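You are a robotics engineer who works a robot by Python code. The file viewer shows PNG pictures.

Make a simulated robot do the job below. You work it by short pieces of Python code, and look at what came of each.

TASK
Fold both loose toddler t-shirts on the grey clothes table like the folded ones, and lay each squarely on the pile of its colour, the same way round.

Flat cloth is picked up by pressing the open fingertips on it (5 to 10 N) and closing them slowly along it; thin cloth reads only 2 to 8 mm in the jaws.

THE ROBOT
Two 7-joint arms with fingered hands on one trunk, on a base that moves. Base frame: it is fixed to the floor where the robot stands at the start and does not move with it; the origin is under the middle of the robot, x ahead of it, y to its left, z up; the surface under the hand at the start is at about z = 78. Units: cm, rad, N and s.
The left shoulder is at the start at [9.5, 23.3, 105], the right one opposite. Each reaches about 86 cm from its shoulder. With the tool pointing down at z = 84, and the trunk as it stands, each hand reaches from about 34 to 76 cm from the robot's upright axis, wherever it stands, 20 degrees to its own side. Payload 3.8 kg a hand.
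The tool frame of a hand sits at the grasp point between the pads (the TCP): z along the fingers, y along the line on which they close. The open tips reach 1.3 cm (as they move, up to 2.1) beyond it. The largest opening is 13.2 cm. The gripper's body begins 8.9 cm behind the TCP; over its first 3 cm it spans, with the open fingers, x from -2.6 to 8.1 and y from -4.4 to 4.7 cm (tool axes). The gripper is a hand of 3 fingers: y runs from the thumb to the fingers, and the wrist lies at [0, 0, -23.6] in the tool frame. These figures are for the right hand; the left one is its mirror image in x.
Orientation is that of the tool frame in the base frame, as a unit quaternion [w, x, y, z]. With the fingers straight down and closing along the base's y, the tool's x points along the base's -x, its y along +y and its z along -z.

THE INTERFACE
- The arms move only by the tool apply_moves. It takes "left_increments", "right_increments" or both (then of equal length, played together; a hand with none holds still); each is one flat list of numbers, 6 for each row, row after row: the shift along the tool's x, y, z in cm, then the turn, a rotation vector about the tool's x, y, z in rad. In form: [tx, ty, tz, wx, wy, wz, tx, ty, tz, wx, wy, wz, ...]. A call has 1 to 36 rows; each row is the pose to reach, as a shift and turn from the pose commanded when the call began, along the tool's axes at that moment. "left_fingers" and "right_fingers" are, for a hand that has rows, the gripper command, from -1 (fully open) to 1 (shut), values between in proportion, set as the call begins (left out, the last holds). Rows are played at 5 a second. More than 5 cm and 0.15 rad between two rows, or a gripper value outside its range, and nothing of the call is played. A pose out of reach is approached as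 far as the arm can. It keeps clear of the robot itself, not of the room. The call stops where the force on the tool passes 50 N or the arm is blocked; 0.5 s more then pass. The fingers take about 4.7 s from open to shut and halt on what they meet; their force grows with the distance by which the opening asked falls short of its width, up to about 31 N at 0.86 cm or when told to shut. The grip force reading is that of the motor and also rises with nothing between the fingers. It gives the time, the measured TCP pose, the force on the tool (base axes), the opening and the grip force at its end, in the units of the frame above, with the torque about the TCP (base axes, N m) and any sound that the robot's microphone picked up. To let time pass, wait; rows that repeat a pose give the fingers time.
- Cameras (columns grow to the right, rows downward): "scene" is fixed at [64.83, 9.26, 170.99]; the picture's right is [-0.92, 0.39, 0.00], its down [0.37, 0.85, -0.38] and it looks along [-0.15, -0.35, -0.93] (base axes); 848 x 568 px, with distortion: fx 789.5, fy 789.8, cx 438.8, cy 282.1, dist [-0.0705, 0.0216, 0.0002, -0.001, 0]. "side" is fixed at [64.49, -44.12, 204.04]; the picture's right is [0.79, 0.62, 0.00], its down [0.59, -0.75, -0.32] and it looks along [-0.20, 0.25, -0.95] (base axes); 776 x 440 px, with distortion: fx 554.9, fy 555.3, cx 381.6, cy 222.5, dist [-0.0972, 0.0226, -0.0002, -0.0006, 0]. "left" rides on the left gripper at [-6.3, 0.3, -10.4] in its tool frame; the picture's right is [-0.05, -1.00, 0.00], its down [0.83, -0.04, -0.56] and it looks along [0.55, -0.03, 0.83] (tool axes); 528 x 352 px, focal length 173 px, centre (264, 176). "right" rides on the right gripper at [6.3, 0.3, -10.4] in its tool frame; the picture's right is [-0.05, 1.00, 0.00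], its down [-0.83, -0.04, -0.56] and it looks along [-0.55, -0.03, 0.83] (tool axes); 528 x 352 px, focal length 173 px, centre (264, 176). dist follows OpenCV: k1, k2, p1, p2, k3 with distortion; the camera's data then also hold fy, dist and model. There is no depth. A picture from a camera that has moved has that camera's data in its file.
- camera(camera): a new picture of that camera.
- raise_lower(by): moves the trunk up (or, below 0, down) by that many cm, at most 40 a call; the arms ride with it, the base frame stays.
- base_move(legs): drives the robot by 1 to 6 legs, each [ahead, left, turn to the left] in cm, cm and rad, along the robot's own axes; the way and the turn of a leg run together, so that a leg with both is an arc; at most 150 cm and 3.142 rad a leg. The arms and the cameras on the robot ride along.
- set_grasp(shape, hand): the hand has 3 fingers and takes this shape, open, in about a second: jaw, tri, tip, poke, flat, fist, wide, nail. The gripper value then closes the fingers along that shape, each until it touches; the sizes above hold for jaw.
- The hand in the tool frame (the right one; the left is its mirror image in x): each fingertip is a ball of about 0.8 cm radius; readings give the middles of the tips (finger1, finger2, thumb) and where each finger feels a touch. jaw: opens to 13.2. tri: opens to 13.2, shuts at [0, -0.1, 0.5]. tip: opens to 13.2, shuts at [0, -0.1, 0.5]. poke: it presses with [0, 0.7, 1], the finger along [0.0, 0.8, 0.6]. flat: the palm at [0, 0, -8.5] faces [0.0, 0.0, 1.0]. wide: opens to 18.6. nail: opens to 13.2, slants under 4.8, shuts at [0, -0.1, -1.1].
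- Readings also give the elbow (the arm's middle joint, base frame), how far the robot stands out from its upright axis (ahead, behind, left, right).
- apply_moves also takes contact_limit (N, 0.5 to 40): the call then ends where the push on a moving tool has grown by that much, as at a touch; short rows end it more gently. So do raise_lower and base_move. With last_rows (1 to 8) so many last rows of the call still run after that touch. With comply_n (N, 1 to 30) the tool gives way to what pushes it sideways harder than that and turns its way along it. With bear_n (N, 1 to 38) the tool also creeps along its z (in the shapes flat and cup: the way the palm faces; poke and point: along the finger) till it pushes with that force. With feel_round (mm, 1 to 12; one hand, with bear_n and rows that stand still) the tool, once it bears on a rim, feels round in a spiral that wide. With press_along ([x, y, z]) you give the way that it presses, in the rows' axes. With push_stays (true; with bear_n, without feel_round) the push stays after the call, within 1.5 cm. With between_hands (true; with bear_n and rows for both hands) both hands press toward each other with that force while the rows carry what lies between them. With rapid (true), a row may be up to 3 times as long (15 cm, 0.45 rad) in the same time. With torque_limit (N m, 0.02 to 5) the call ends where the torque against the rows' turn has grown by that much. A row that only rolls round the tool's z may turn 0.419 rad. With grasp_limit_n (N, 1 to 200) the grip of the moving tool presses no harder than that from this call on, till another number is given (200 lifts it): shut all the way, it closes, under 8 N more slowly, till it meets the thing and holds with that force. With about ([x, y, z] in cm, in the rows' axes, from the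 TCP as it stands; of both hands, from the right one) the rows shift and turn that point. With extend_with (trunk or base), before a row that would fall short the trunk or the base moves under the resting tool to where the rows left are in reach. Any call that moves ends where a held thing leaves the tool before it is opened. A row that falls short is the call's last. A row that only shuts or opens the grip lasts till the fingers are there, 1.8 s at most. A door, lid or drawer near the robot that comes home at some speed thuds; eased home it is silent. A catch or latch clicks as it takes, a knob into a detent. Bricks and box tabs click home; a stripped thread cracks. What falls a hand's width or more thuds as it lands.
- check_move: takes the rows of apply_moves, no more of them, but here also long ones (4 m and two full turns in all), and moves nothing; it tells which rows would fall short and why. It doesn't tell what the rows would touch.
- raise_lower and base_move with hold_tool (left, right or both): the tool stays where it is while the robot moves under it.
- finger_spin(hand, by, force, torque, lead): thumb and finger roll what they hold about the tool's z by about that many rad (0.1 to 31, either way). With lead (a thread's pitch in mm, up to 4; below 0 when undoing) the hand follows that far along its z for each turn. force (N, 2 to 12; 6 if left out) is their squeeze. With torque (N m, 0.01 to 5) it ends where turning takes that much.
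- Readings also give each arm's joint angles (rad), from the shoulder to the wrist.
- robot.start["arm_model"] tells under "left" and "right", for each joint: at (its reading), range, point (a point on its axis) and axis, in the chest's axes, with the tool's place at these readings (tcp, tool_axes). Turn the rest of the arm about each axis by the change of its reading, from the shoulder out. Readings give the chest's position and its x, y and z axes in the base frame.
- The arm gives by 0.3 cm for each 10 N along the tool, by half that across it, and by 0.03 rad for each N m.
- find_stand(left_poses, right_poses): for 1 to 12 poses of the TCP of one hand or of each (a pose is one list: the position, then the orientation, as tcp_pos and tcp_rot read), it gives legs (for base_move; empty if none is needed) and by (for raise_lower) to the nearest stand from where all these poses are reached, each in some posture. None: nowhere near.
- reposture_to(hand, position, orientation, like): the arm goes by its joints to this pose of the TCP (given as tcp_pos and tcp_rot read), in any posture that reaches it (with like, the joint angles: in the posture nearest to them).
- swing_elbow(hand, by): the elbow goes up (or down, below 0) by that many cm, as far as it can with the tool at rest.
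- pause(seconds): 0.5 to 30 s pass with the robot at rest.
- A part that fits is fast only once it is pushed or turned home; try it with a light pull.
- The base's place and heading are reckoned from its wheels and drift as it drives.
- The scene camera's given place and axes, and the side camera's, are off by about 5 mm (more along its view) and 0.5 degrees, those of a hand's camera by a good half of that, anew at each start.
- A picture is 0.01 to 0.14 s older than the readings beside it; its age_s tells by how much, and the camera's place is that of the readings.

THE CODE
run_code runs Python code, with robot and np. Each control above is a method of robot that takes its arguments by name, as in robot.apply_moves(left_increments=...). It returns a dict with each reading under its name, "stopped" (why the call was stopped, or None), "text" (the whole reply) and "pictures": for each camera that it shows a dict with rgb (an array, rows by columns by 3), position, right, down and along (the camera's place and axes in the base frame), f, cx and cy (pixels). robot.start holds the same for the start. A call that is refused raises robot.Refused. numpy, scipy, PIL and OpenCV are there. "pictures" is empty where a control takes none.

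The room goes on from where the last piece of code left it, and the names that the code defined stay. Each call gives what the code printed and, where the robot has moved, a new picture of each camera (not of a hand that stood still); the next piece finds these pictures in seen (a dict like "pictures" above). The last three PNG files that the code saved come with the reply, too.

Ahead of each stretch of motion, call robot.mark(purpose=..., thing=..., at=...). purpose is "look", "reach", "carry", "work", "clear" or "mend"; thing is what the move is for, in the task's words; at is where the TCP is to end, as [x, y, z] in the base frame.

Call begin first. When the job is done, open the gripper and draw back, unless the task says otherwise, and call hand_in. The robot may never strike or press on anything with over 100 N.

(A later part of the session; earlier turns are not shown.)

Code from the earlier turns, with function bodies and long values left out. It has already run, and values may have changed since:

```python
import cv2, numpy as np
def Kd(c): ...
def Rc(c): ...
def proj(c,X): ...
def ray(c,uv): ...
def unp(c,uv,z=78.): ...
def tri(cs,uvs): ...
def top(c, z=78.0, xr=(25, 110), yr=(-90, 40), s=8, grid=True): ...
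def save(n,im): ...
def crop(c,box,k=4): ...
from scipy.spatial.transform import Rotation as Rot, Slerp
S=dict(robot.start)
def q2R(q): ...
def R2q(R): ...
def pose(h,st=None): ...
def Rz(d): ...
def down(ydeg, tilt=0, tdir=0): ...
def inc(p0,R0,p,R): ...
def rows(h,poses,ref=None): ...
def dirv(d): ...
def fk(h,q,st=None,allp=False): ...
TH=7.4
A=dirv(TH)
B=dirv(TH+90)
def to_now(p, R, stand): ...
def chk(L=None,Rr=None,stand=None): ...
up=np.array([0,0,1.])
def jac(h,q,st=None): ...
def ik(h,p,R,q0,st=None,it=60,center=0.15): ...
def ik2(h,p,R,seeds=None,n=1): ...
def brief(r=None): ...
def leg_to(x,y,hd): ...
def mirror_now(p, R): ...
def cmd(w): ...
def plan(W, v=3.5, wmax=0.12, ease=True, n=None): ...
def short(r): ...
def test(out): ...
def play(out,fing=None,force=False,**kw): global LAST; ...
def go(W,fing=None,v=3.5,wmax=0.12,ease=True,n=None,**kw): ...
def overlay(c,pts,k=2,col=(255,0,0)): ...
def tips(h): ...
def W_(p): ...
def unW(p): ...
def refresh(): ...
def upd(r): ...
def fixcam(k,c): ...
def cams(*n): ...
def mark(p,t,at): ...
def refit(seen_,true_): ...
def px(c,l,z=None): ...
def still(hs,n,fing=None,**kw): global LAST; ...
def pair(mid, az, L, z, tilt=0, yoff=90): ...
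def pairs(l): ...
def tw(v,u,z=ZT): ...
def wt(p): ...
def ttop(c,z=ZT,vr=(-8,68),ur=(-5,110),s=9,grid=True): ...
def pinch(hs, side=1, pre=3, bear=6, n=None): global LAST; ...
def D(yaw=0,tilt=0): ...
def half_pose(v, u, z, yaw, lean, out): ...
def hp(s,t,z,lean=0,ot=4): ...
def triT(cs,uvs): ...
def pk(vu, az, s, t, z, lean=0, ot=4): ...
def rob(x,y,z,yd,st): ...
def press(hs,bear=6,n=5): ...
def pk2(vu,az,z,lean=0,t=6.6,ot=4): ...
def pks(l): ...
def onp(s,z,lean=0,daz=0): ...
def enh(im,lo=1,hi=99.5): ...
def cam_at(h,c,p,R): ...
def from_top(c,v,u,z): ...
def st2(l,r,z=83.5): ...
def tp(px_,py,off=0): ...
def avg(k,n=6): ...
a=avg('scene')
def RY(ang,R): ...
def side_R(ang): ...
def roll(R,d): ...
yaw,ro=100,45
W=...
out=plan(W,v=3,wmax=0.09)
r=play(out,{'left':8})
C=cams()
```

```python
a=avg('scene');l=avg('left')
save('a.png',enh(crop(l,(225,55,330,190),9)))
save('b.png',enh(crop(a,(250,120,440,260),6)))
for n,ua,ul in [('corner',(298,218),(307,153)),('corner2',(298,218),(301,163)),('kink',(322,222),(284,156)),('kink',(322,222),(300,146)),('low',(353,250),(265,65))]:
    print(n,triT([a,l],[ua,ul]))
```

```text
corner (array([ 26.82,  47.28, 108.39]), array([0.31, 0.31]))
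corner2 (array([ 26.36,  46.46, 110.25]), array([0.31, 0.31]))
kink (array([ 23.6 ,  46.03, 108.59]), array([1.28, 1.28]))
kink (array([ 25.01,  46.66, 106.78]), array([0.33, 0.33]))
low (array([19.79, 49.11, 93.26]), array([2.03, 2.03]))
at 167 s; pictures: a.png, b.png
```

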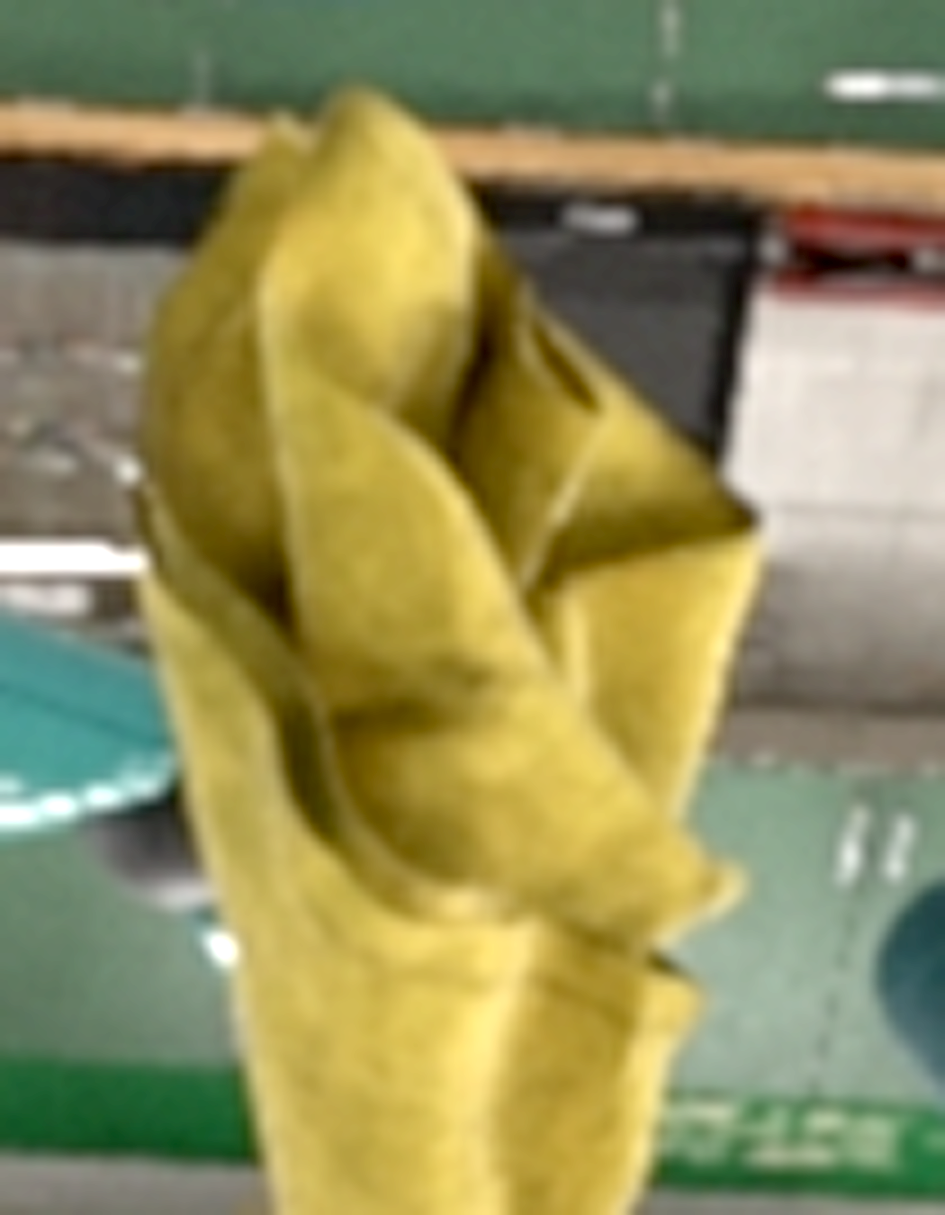

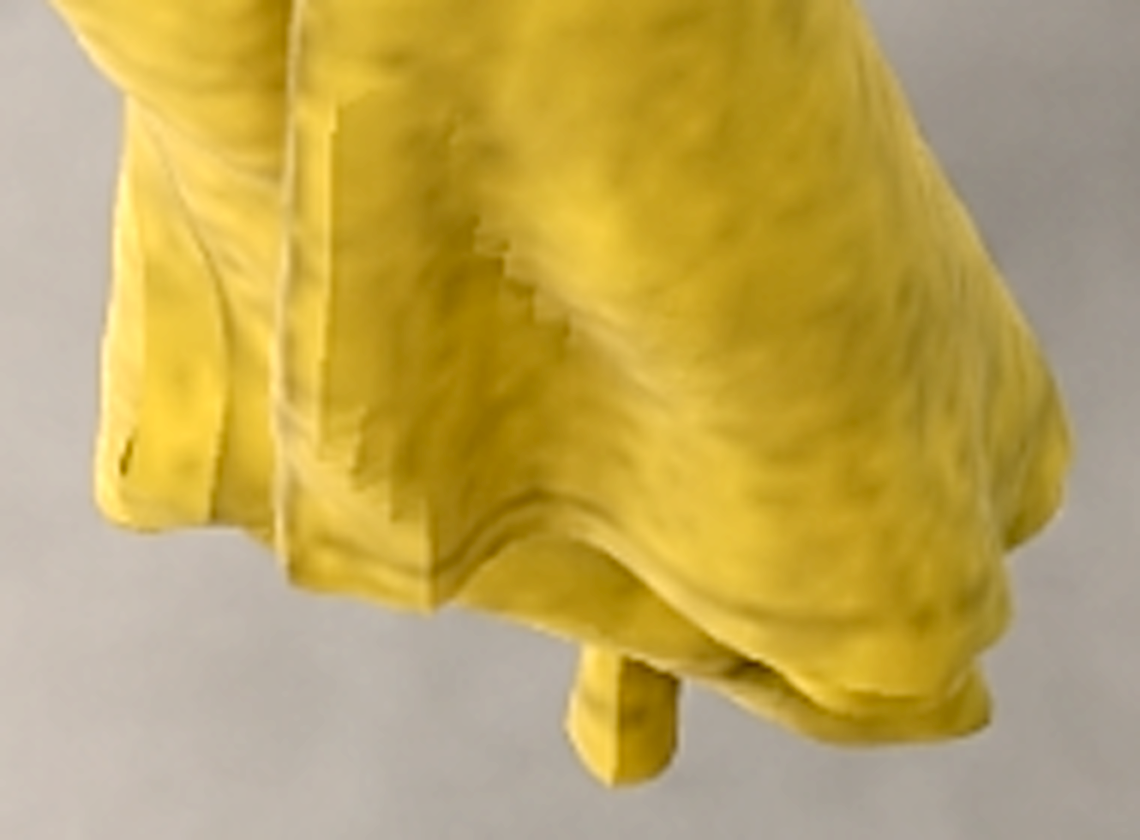

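```python
l1=l
RL=RY(-25,side_R(85))
out=plan({'left':[(tw(25,31,107),RY(-14,side_R(85))),(tw(29.3,38.6,110.5),RL)]},v=2.5);print(test(out))
r=play(out,{'left':6.5});brief(r)
a=avg('scene');l=avg('left')
save('a.png',enh(crop(l,(150,0,380,260),4)))
save('b.png',enh(crop(a,(220,120,460,360),4.5)))
```

```text
{}
left [ 65.58 -15.53 110.58] F [0.2, 0.9, -0.2] w 6.41 g 0.1 q [ 2.11  1.01 -1.39  1.15  0.07  1.4   0.07]
right [ 60.77 -27.75 135.96] F [-0.3, 2.3, -4.5] w 0.0 g 30.4 q [ 2.27  1.01 -0.4   1.02  2.38 -1.67 -2.86]
base [11.91, -23.69, 0.13] t 169.6
at 170 s; pictures: scene, left, side, a.png, b.png
```

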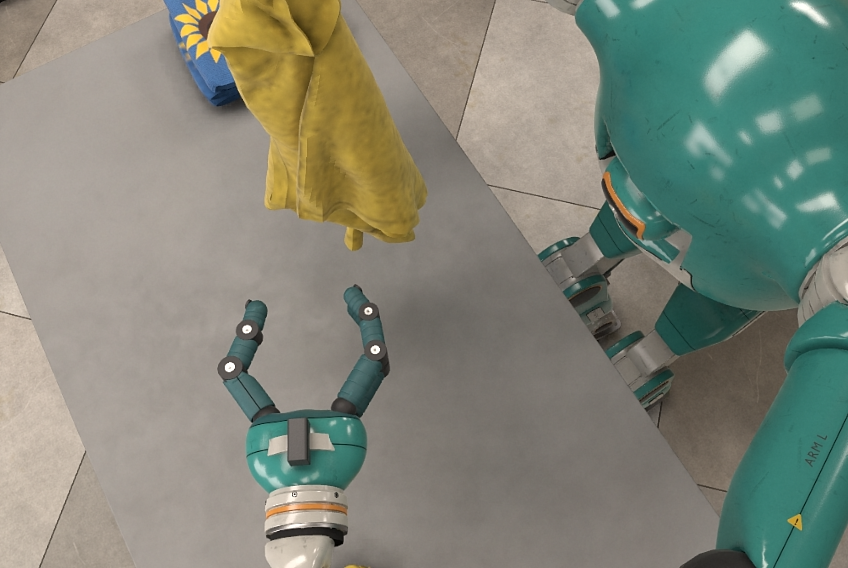

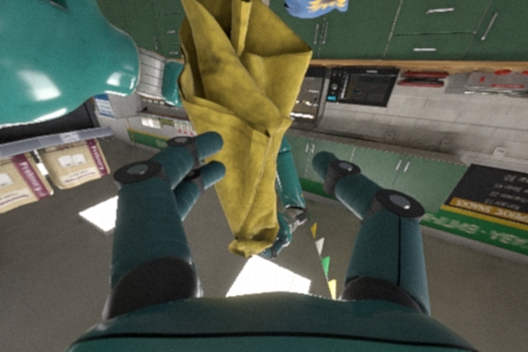

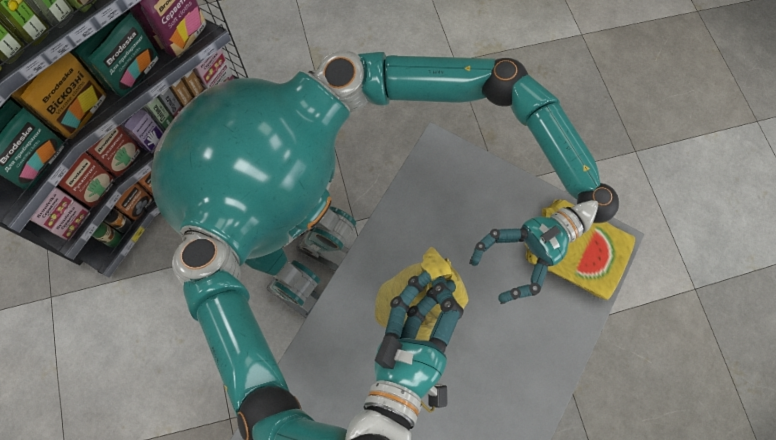

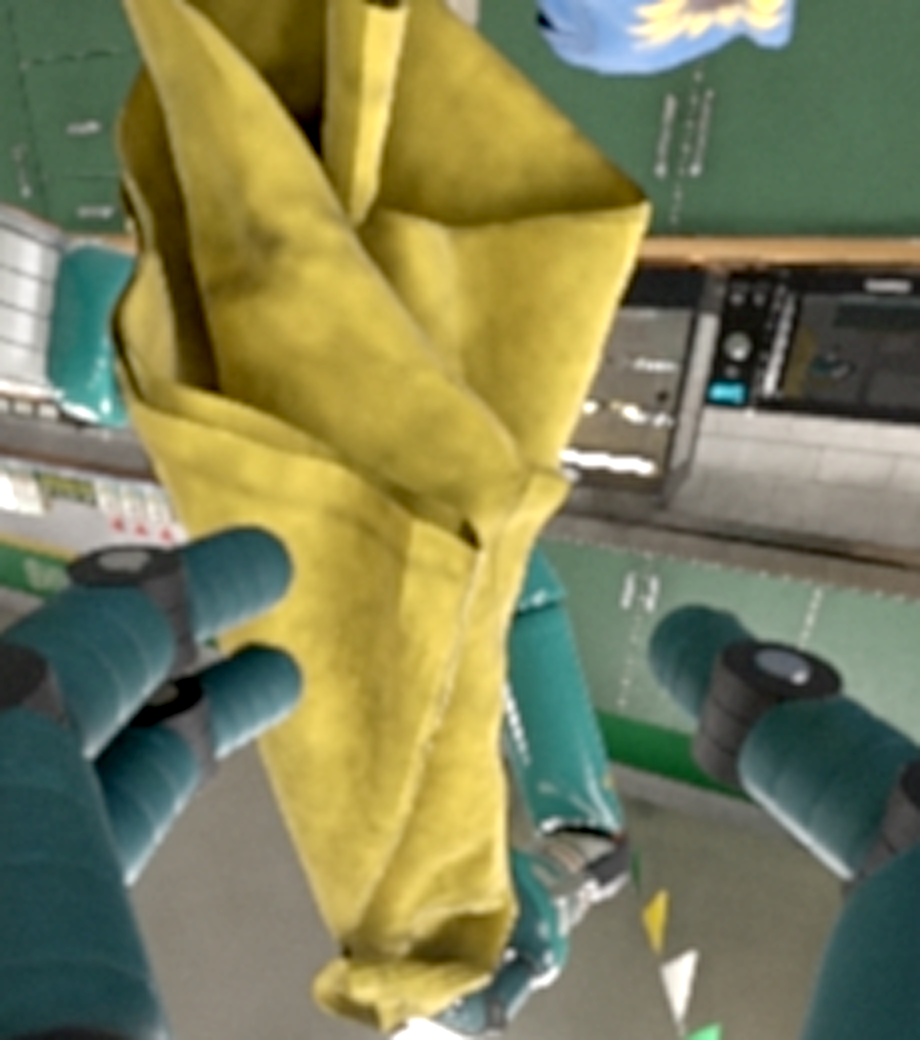

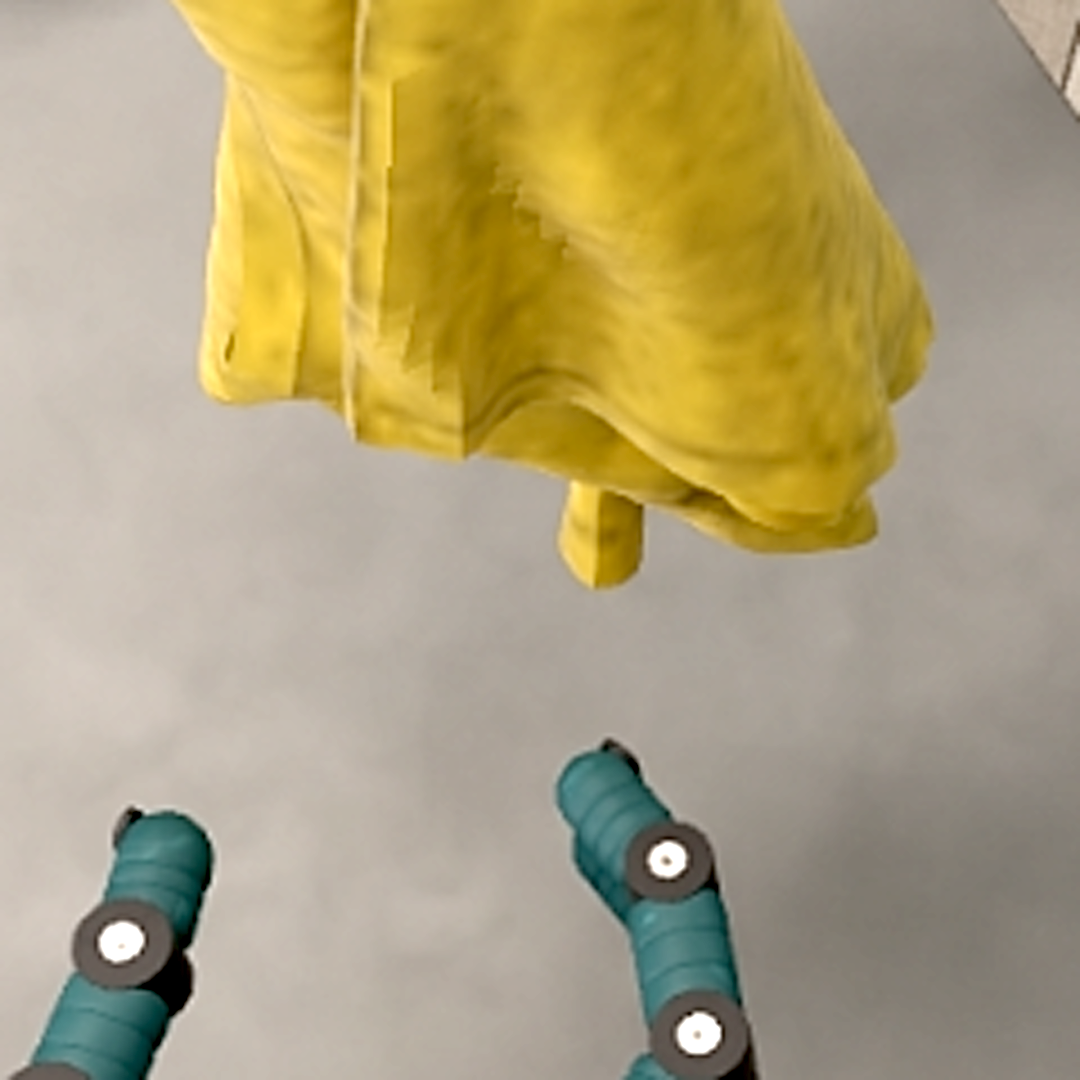

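```python
p,R=pose('left')
for n,cs,uv in [('corner',[a,l,l1],[(299,218),(270,137),(301.5,165)]),('corner sl',[a,l],[(299,218),(270,137)]),('kink',[a,l],[(323,221.5),(254,130)]),('collar',[l,l1],[(291,120),(307.5,153)]),('sleeve',[l,l1],[(312,51),(309.5,113)]),('sleeve',[a,l],[(266,207),(312,51)]),('bulge',[a,l],[(402,236),(184,100)])]:
    X,e=tri(cs,uv);print(n,wt(X),np.round(e,2),'tool',R.inv().apply(X-p))
```

```text
corner [ 26.48  46.26 110.69] [0.2  0.19 0.31] tool [ 0.81 -0.57  8.2 ]
corner sl [ 26.68  46.1  110.72] [0.04 0.04] tool [ 0.83 -0.68  7.97]
kink [ 25.05  45.17 109.99] [0.12 0.12] tool [0.08 1.19 7.87]
collar [ 27.9   49.6  109.26] [0.02 0.02] tool [-0.39 -3.26 10.75]
sleeve [ 28.12  54.54 101.75] [0.06 0.06] tool [-7.49 -5.55 15.77]
sleeve [ 28.21  53.56 101.92] [0.08 0.08] tool [-7.4  -5.23 14.83]
bulge [ 19.3   41.68 107.31] [0.1 0.1] tool [-2.68  7.86  7.34]
at 170 s; pictures: none, as the robot has not moved
```

```python
n=dirv(TH-119);el=np.radians(52)
zt=n*np.cos(el)+up*np.sin(el);yt=-n*np.sin(el)+up*np.cos(el);xt=np.cross(yt,zt)
RG=Rot.from_matrix(np.c_[xt,yt,zt])
G=tw(24.9,45.5,112.3)
mid=Slerp([0,1],Rot.concatenate([RL,RG]))(0.7)
out=plan({'left':[(G-4.5*n-5*up,mid),(G-0.6*n-5*up,RG)]},v=2,wmax=0.12);print(len(out['left']),test(out),short(chk([(G-4.5*n-5*up,mid),(G-5*up,RG),(G,RG)])))
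r=play(out,{'left':3.2});brief(r);print(S['left_elbow'])
a=avg('scene');l=avg('left')
save('a.png',enh(crop(l,(120,20,420,300),3.5)))
save('b.png',enh(crop(a,(220,120,460,360),4.5)))
```

```text
18 {} {}
left [ 62.24 -22.46 107.29] F [0.8, 0.9, 0.1] w 3.19 g 0.0 q [ 1.76  0.69 -1.41  1.32  0.86  1.47  0.99]
right [ 60.76 -27.75 135.95] F [-0.3, 2.3, -4.3] w 0.0 g 30.7 q [ 2.28  1.01 -0.4   1.02  2.38 -1.67 -2.86]
base [11.91, -23.69, 0.13] t 173.5
[47.79 11.92 96.8 ]
at 174 s; pictures: scene, left, side, a.png, b.png
```

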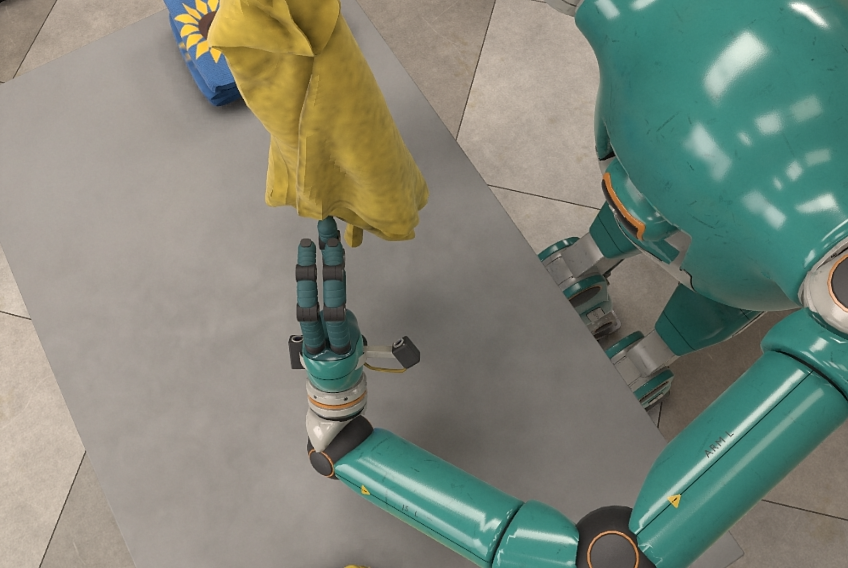

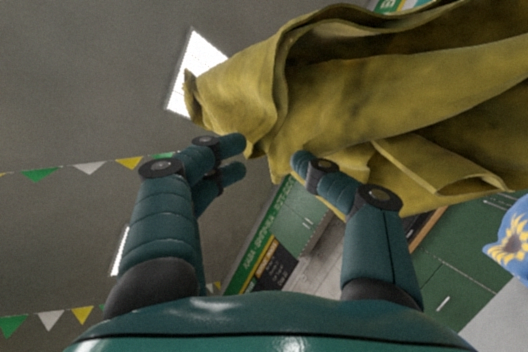

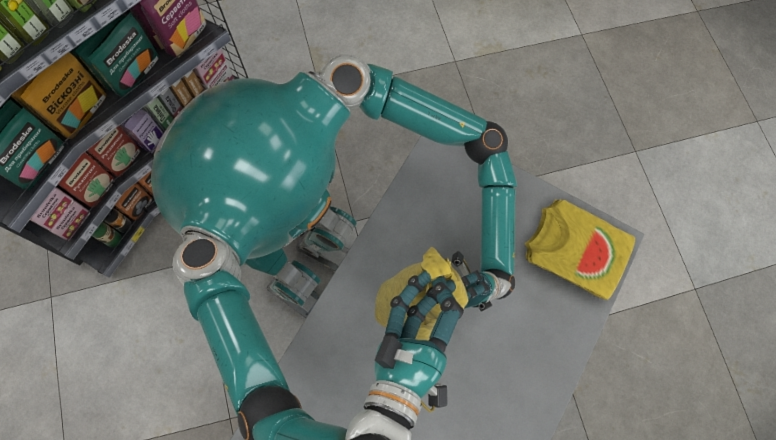

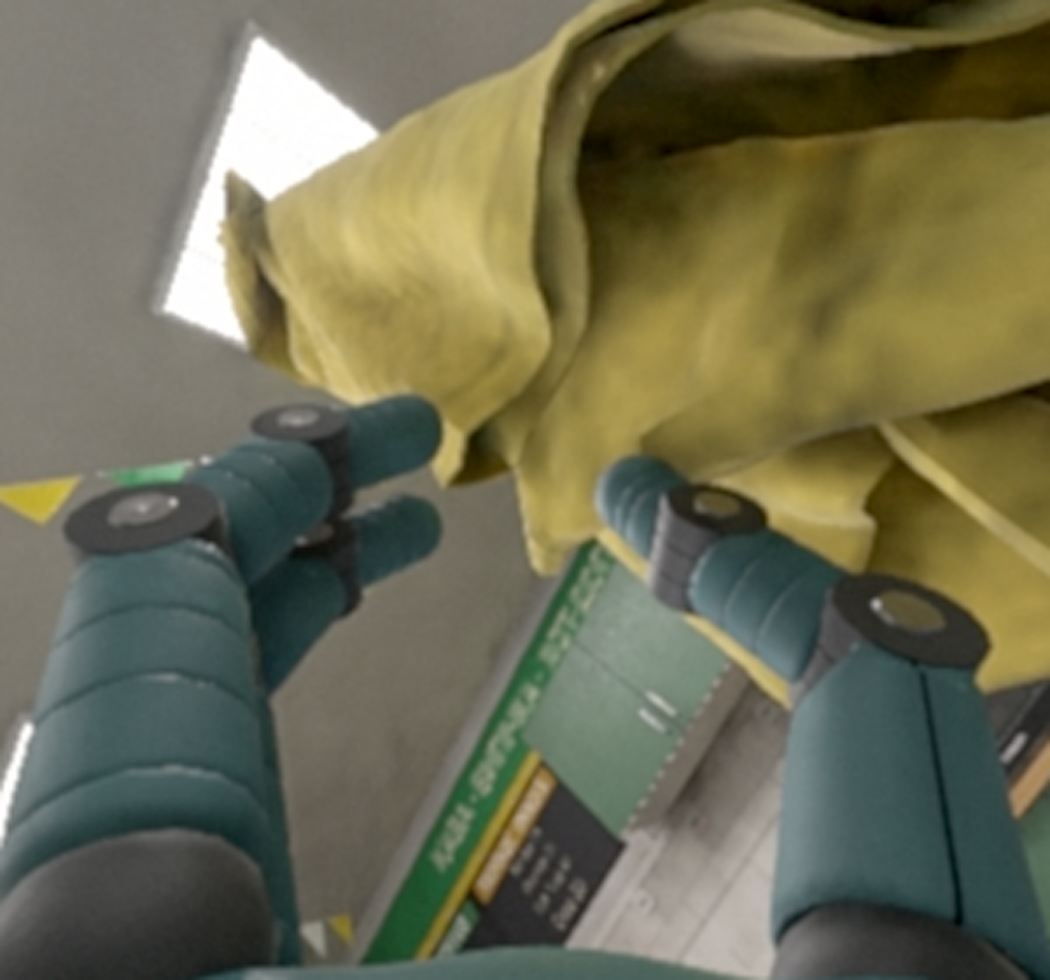

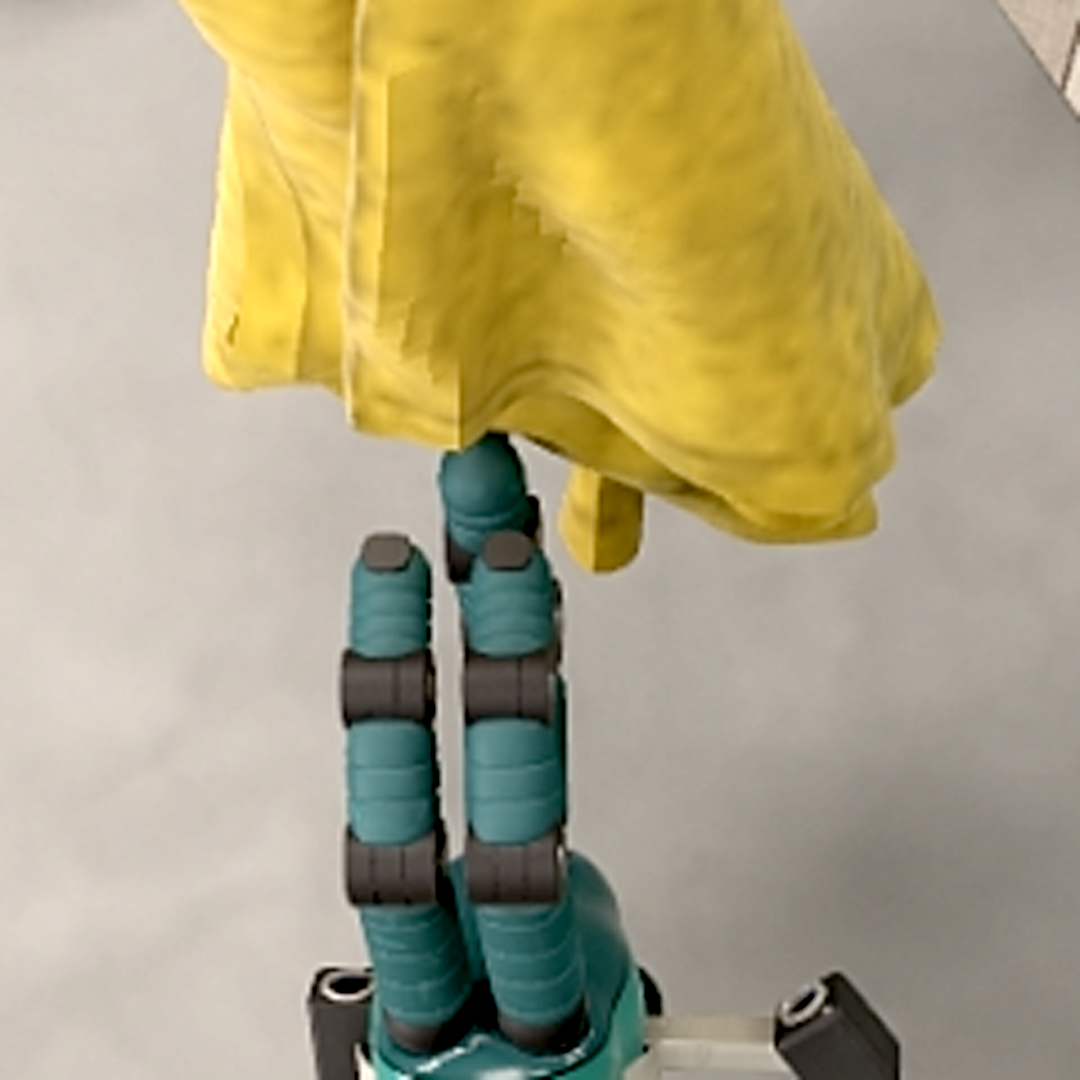

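```python
r=go({'left':[(G+0.3*n-2.5*up,RG),(G+0.6*n,RG)]},v=1.2);brief(r)
a=avg('scene');l=avg('left')
save('a.png',enh(crop(l,(120,20,420,300),3.5)))
save('b.png',enh(crop(a,(220,100,460,340),4.5)))
```

```text
left [ 61.83 -23.53 112.27] F [0.9, 0.5, 0.0] w 3.19 g 0.1 q [ 1.83  0.72 -1.38  1.4   0.91  1.38  0.98]
right [ 60.77 -27.76 135.95] F [-0.4, 2.1, -4.3] w 0.0 g 30.3 q [ 2.27  1.01 -0.4   1.02  2.38 -1.67 -2.86]
base [11.91, -23.69, 0.13] t 175.4
at 176 s; pictures: scene, left, side, a.png, b.png
```

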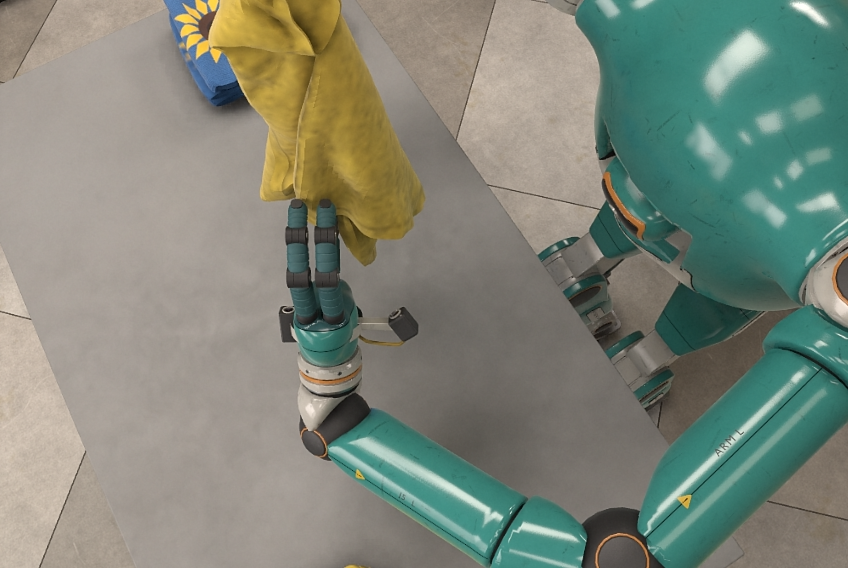

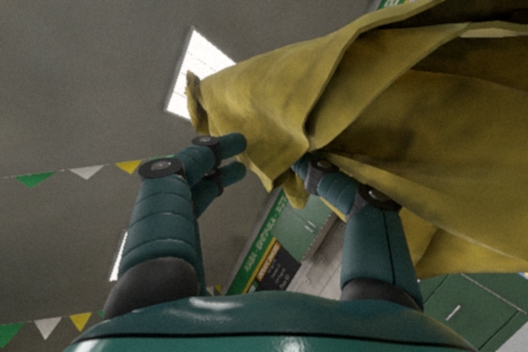

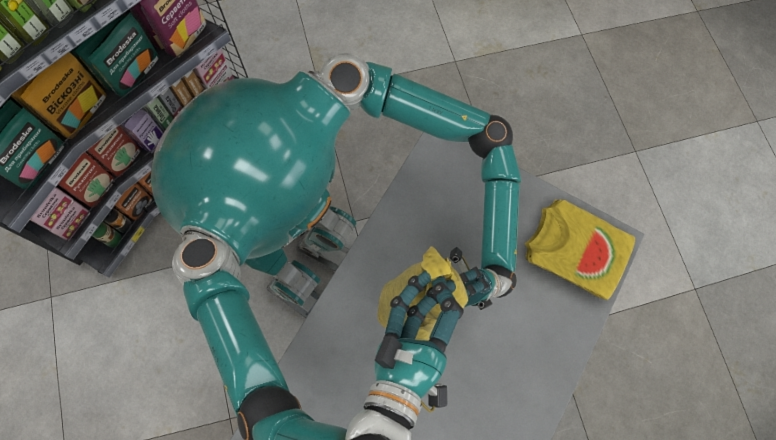

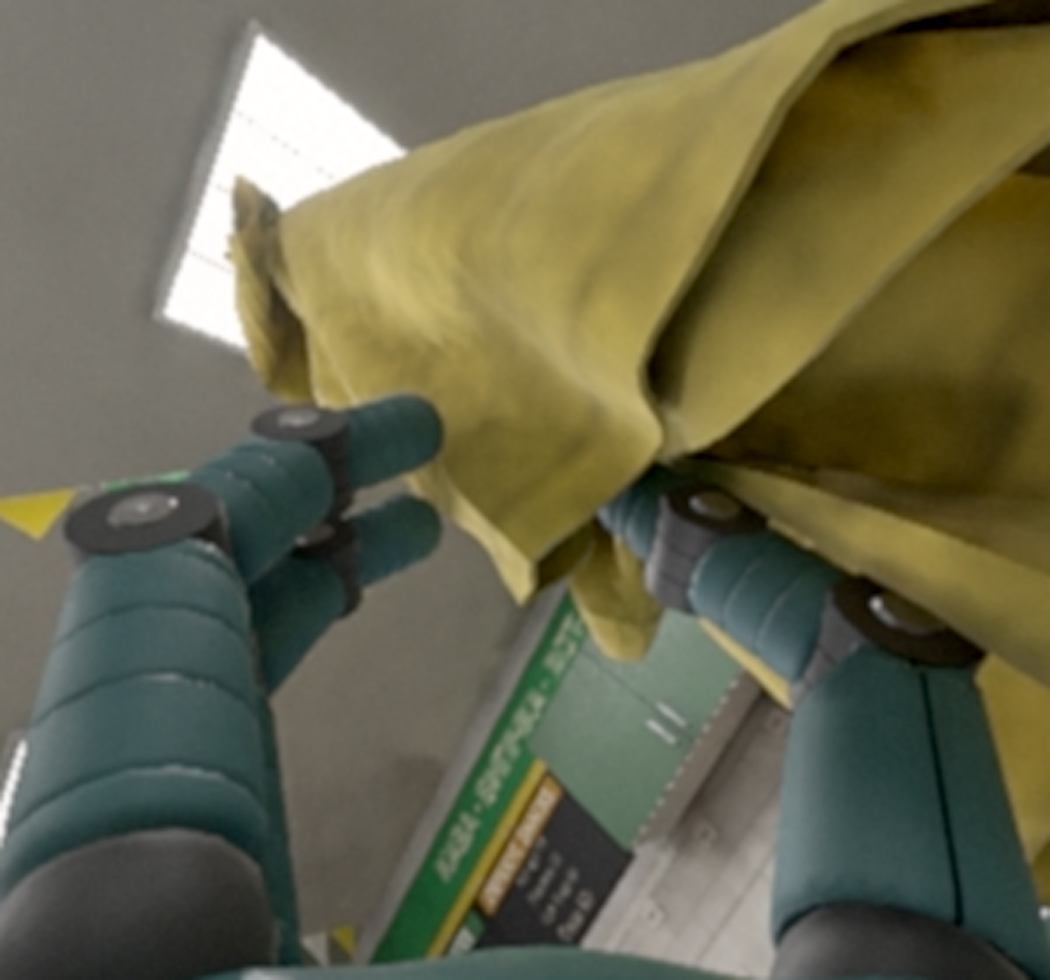

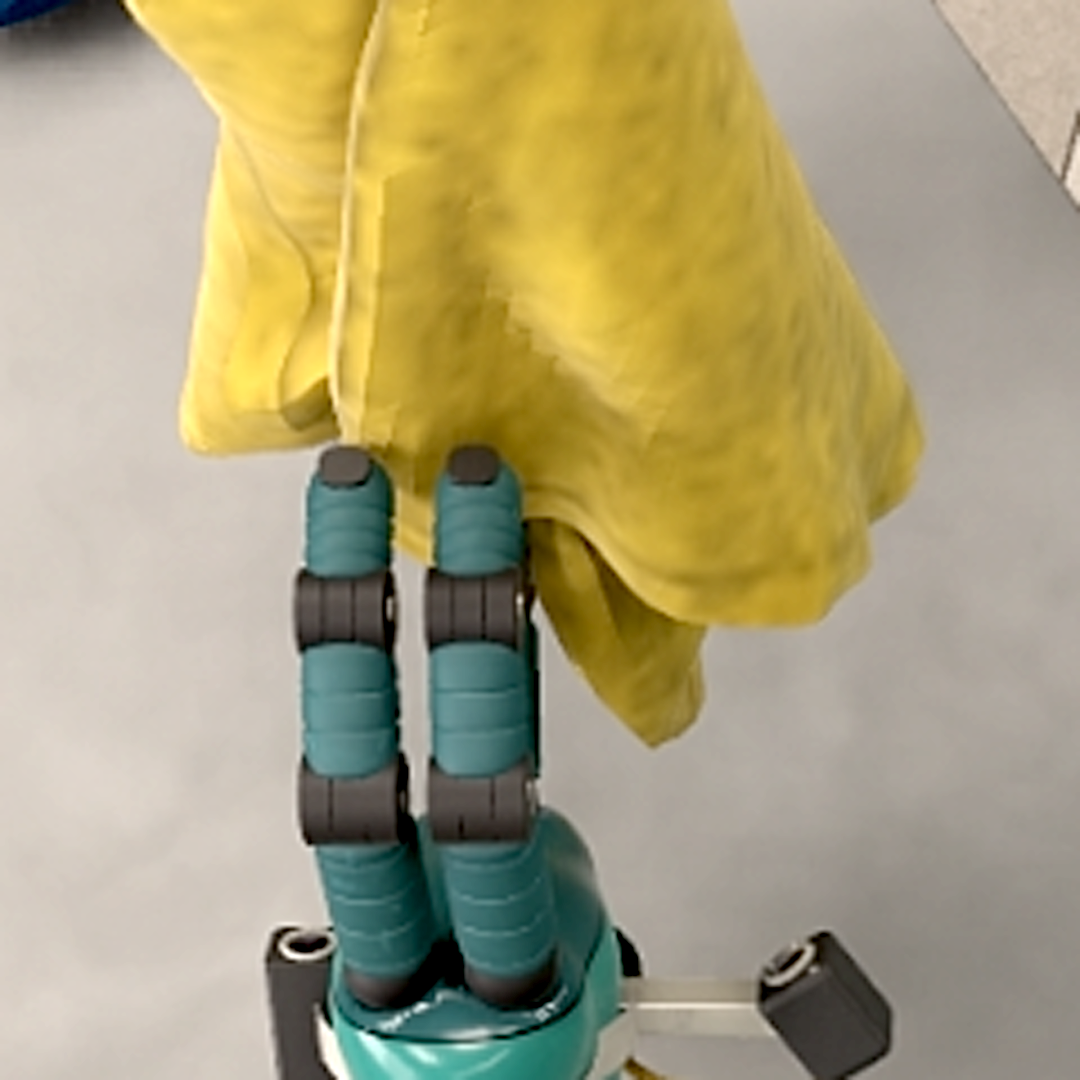

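```python
G2=G+1.2*n+1.2*up
o1=plan({'left':[(G2,RG)]},n=3,ease=False);o1['left']+=[o1['left'][-1]]*6
r=play(o1,{'left':0});brief(r);print(S['left_fingertips'])
l=avg('left');a=avg('scene')
save('a.png',enh(crop(l,(120,20,420,300),3.5)))
save('b.png',enh(crop(a,(220,100,460,340),4.5)))
```

```text
left [ 61.52 -24.12 113.52] F [0.6, 0.7, 0.0] w 0.0 g 31.2 q [ 1.84  0.72 -1.37  1.42  0.93  1.35  0.98]
right [ 60.77 -27.75 135.95] F [-0.3, 2.0, -4.4] w 0.0 g 30.9 q [ 2.27  1.01 -0.4   1.02  2.38 -1.67 -2.86]
base [11.91, -23.69, 0.13] t 178.3
[[-1.18, 0.38, 0.5], [1.18, 0.56, 0.64], [-0.05, -0.79, 0.46]]
at 179 s; pictures: scene, left, side, a.png, b.png
```

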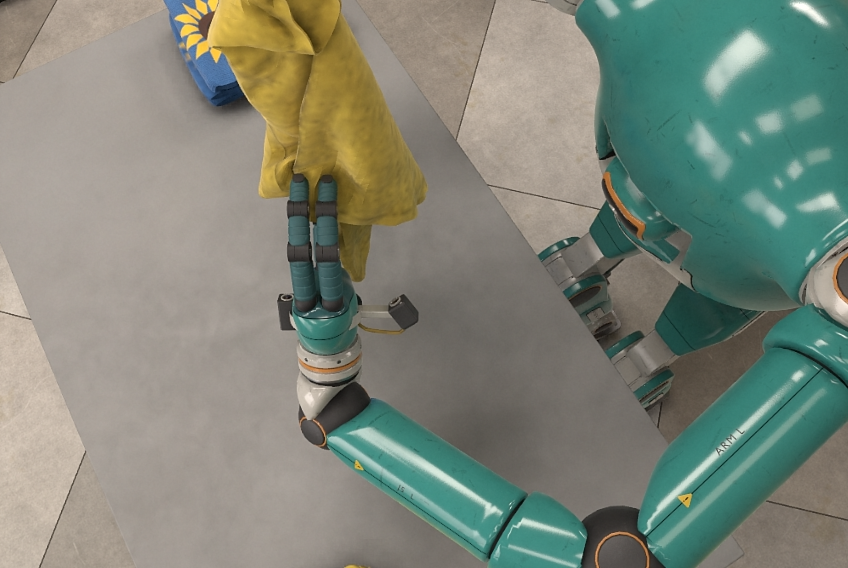

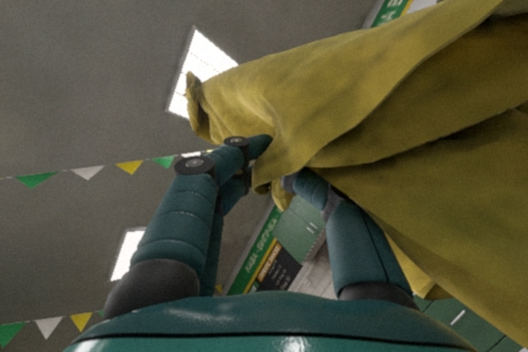

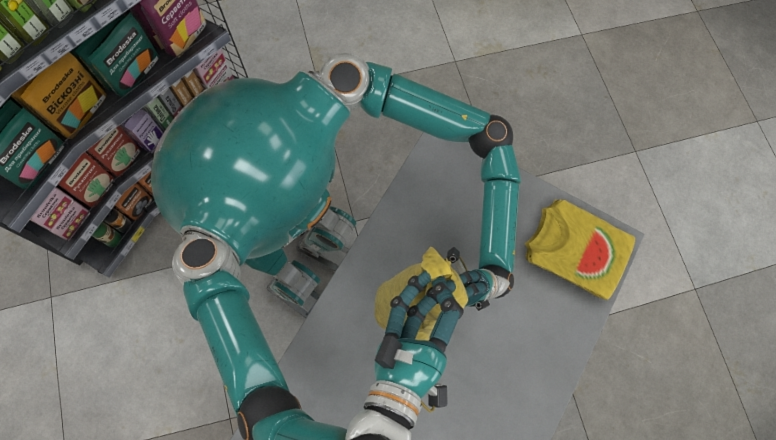

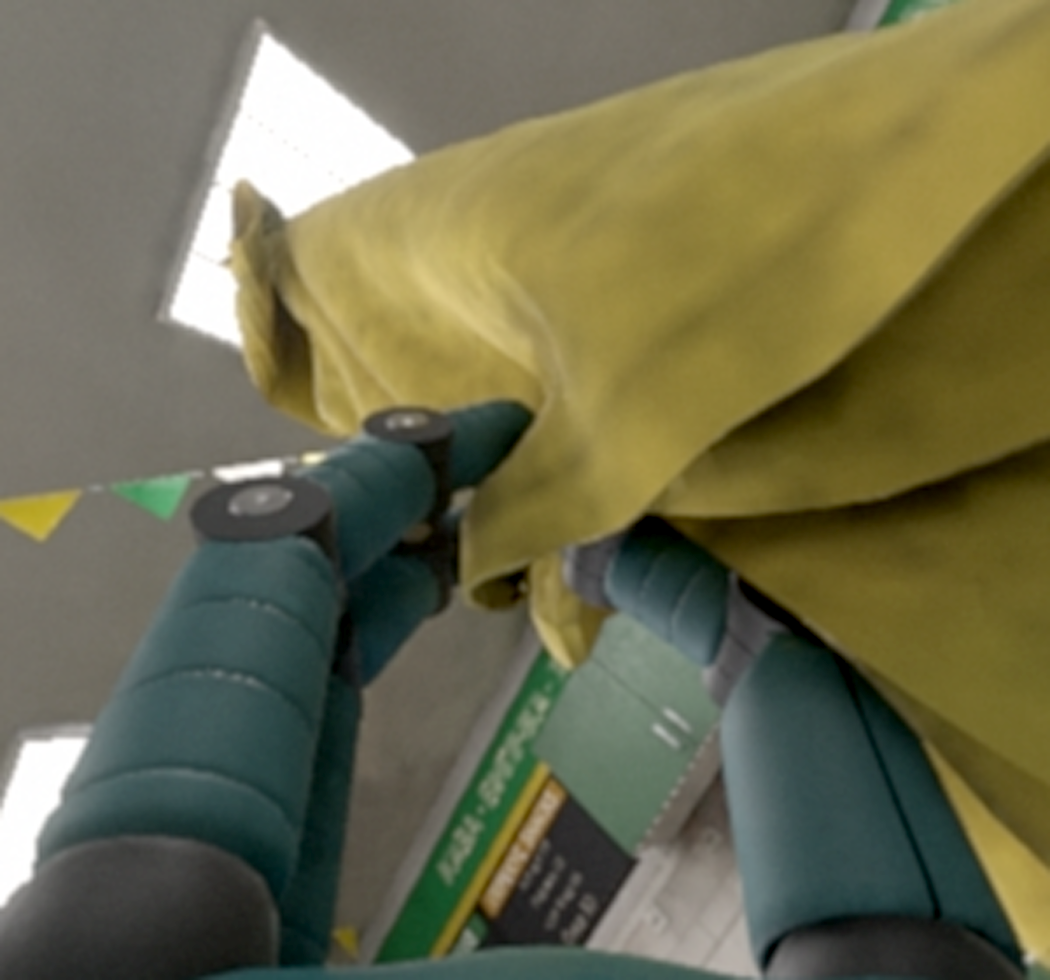

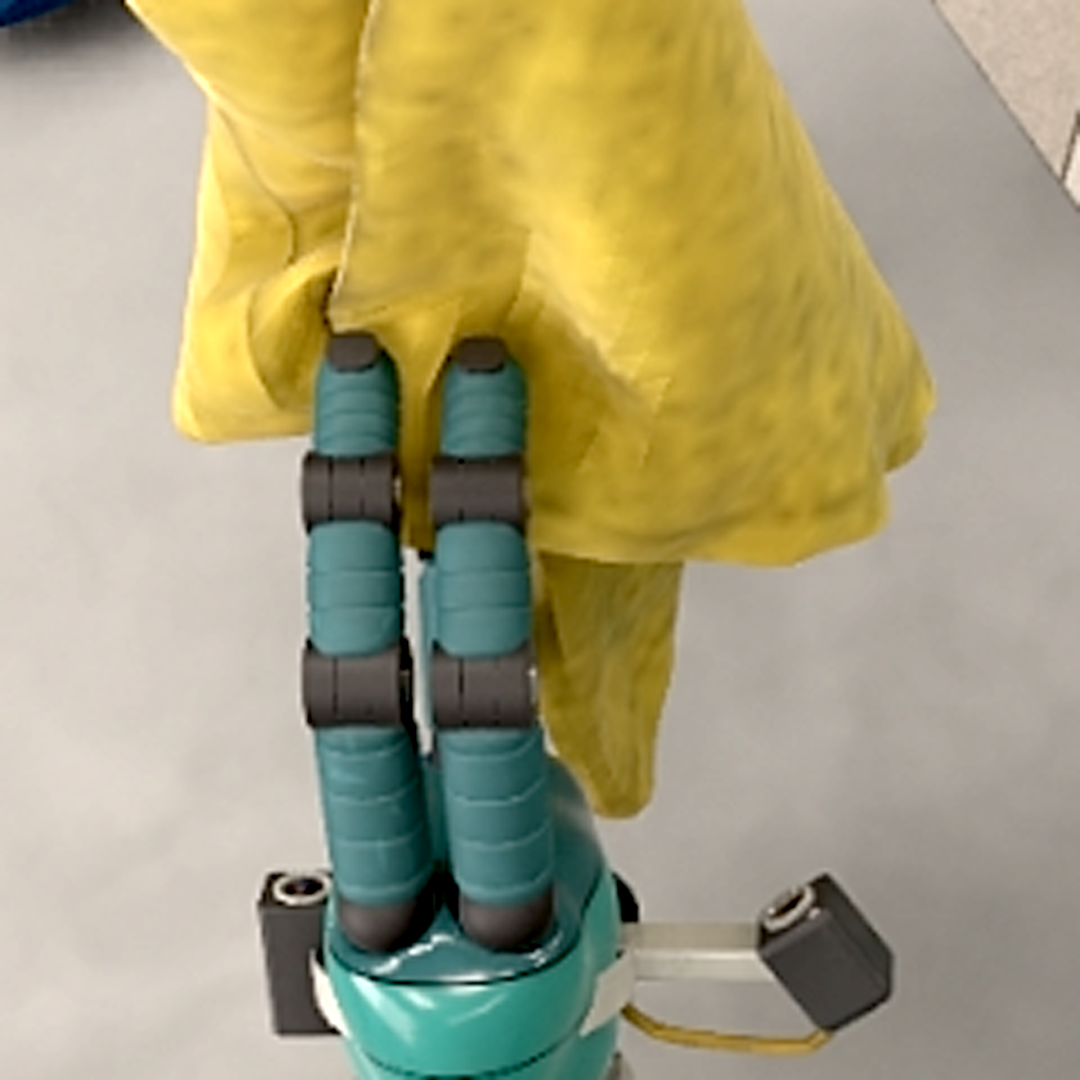

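```python
pl,Rl=pose('left');pr,Rr=pose('right');print(np.linalg.norm(pl-pr))
Rl2=Rot.from_rotvec(-B*np.radians(25))*side_R(70)
print(Rl2.apply([0,0,1])@A,Rl2.apply([0,0,1])@-B,Rl2.apply([0,0,1])[2])
Rr2=RY(35,D(0,60))
def sl(a,b,t): return Slerp([0,1],Rot.concatenate([a,b]))(t)
W={'left':[(tw(25,40,116),sl(Rl,Rl2,0.35)),(tw(27,35.5,121),sl(Rl,Rl2,0.7)),(tw(28,34,126),Rl2)],
   'right':[(tw(24.5,54,134),sl(Rr,Rr2,0.35)),(tw(27,57.5,130),sl(Rr,Rr2,0.7)),(tw(28,58.5,126),Rr2)]}
out=plan(W,v=2,wmax=0.11);print(len(out['left']),np.array([np.linalg.norm(a[0]-b[0]) for a,b in zip(out['left'],out['right'])]),test(out))
mark('work','yellow t-shirt',tw(28,34,126))
r=play(out);brief(r)
```

```text
22.733805224818823
0.1445439584525989 0.9396926207859085 -0.30997551921944483
25 [22.72 22.69 22.65 22.62 22.61 22.62 22.65 22.71 22.8  22.91 23.01 23.13 23.26 23.41 23.56 23.69 23.77 23.82 23.91 24.02 24.16 24.29 24.41 24.47 24.5 ] {}
left [ 63.68 -11.24 126.03] F [0.6, 0.9, -0.3] w 0.0 g 31.4 q [ 2.56  1.38 -1.43  1.51 -0.34  0.96  0.36]
right [ 66.77 -35.46 126.05] F [-2.1, 3.0, -3.9] w 0.0 g 30.6 q [ 2.15  1.47 -0.54  1.81  1.7  -1.43 -2.72]
base [11.91, -23.69, 0.13] t 184.9
at 185 s; pictures: scene, right, left, side
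```

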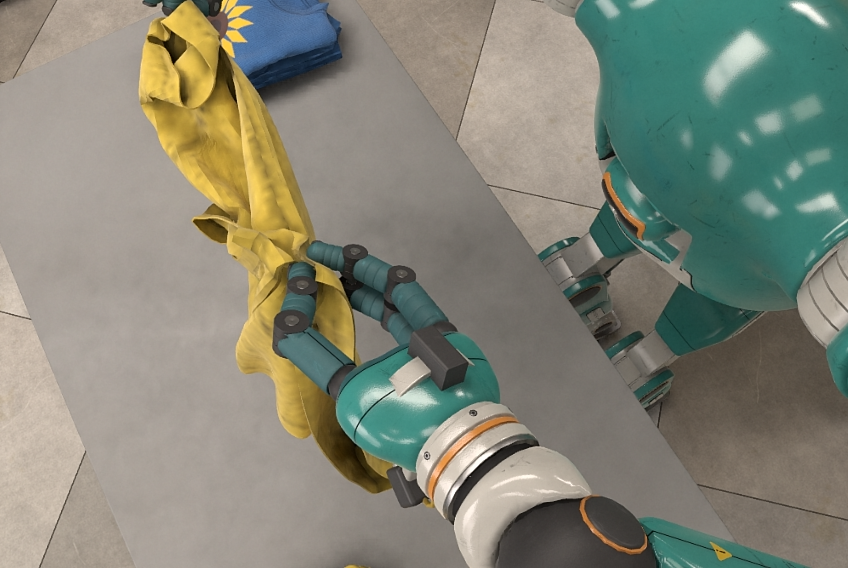

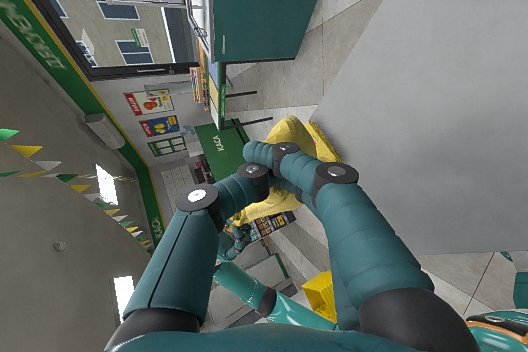

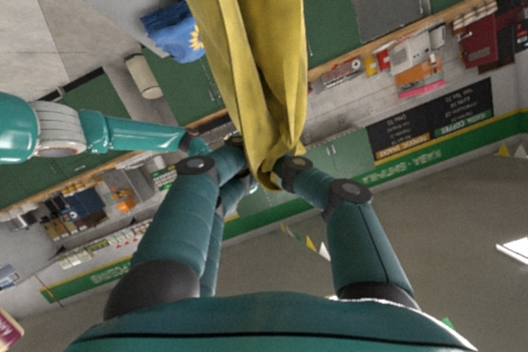

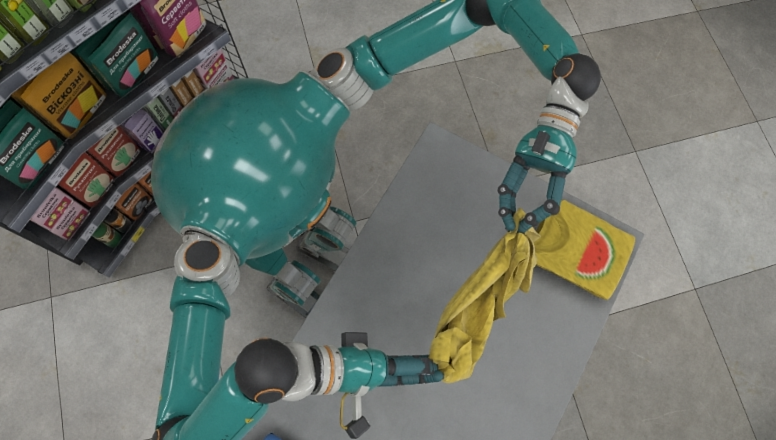

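```python
l=avg('left');a=avg('scene');b=avg('side')
save('a.png',enh(crop(a,(120,0,420,510),2.6)))
save('b.png',enh(crop(b,(410,190,570,400),6)))
save('c.png',enh(crop(l,(150,0,380,230),4.5)))
```

```text
at 186 s; pictures: a.png, b.png, c.png
```

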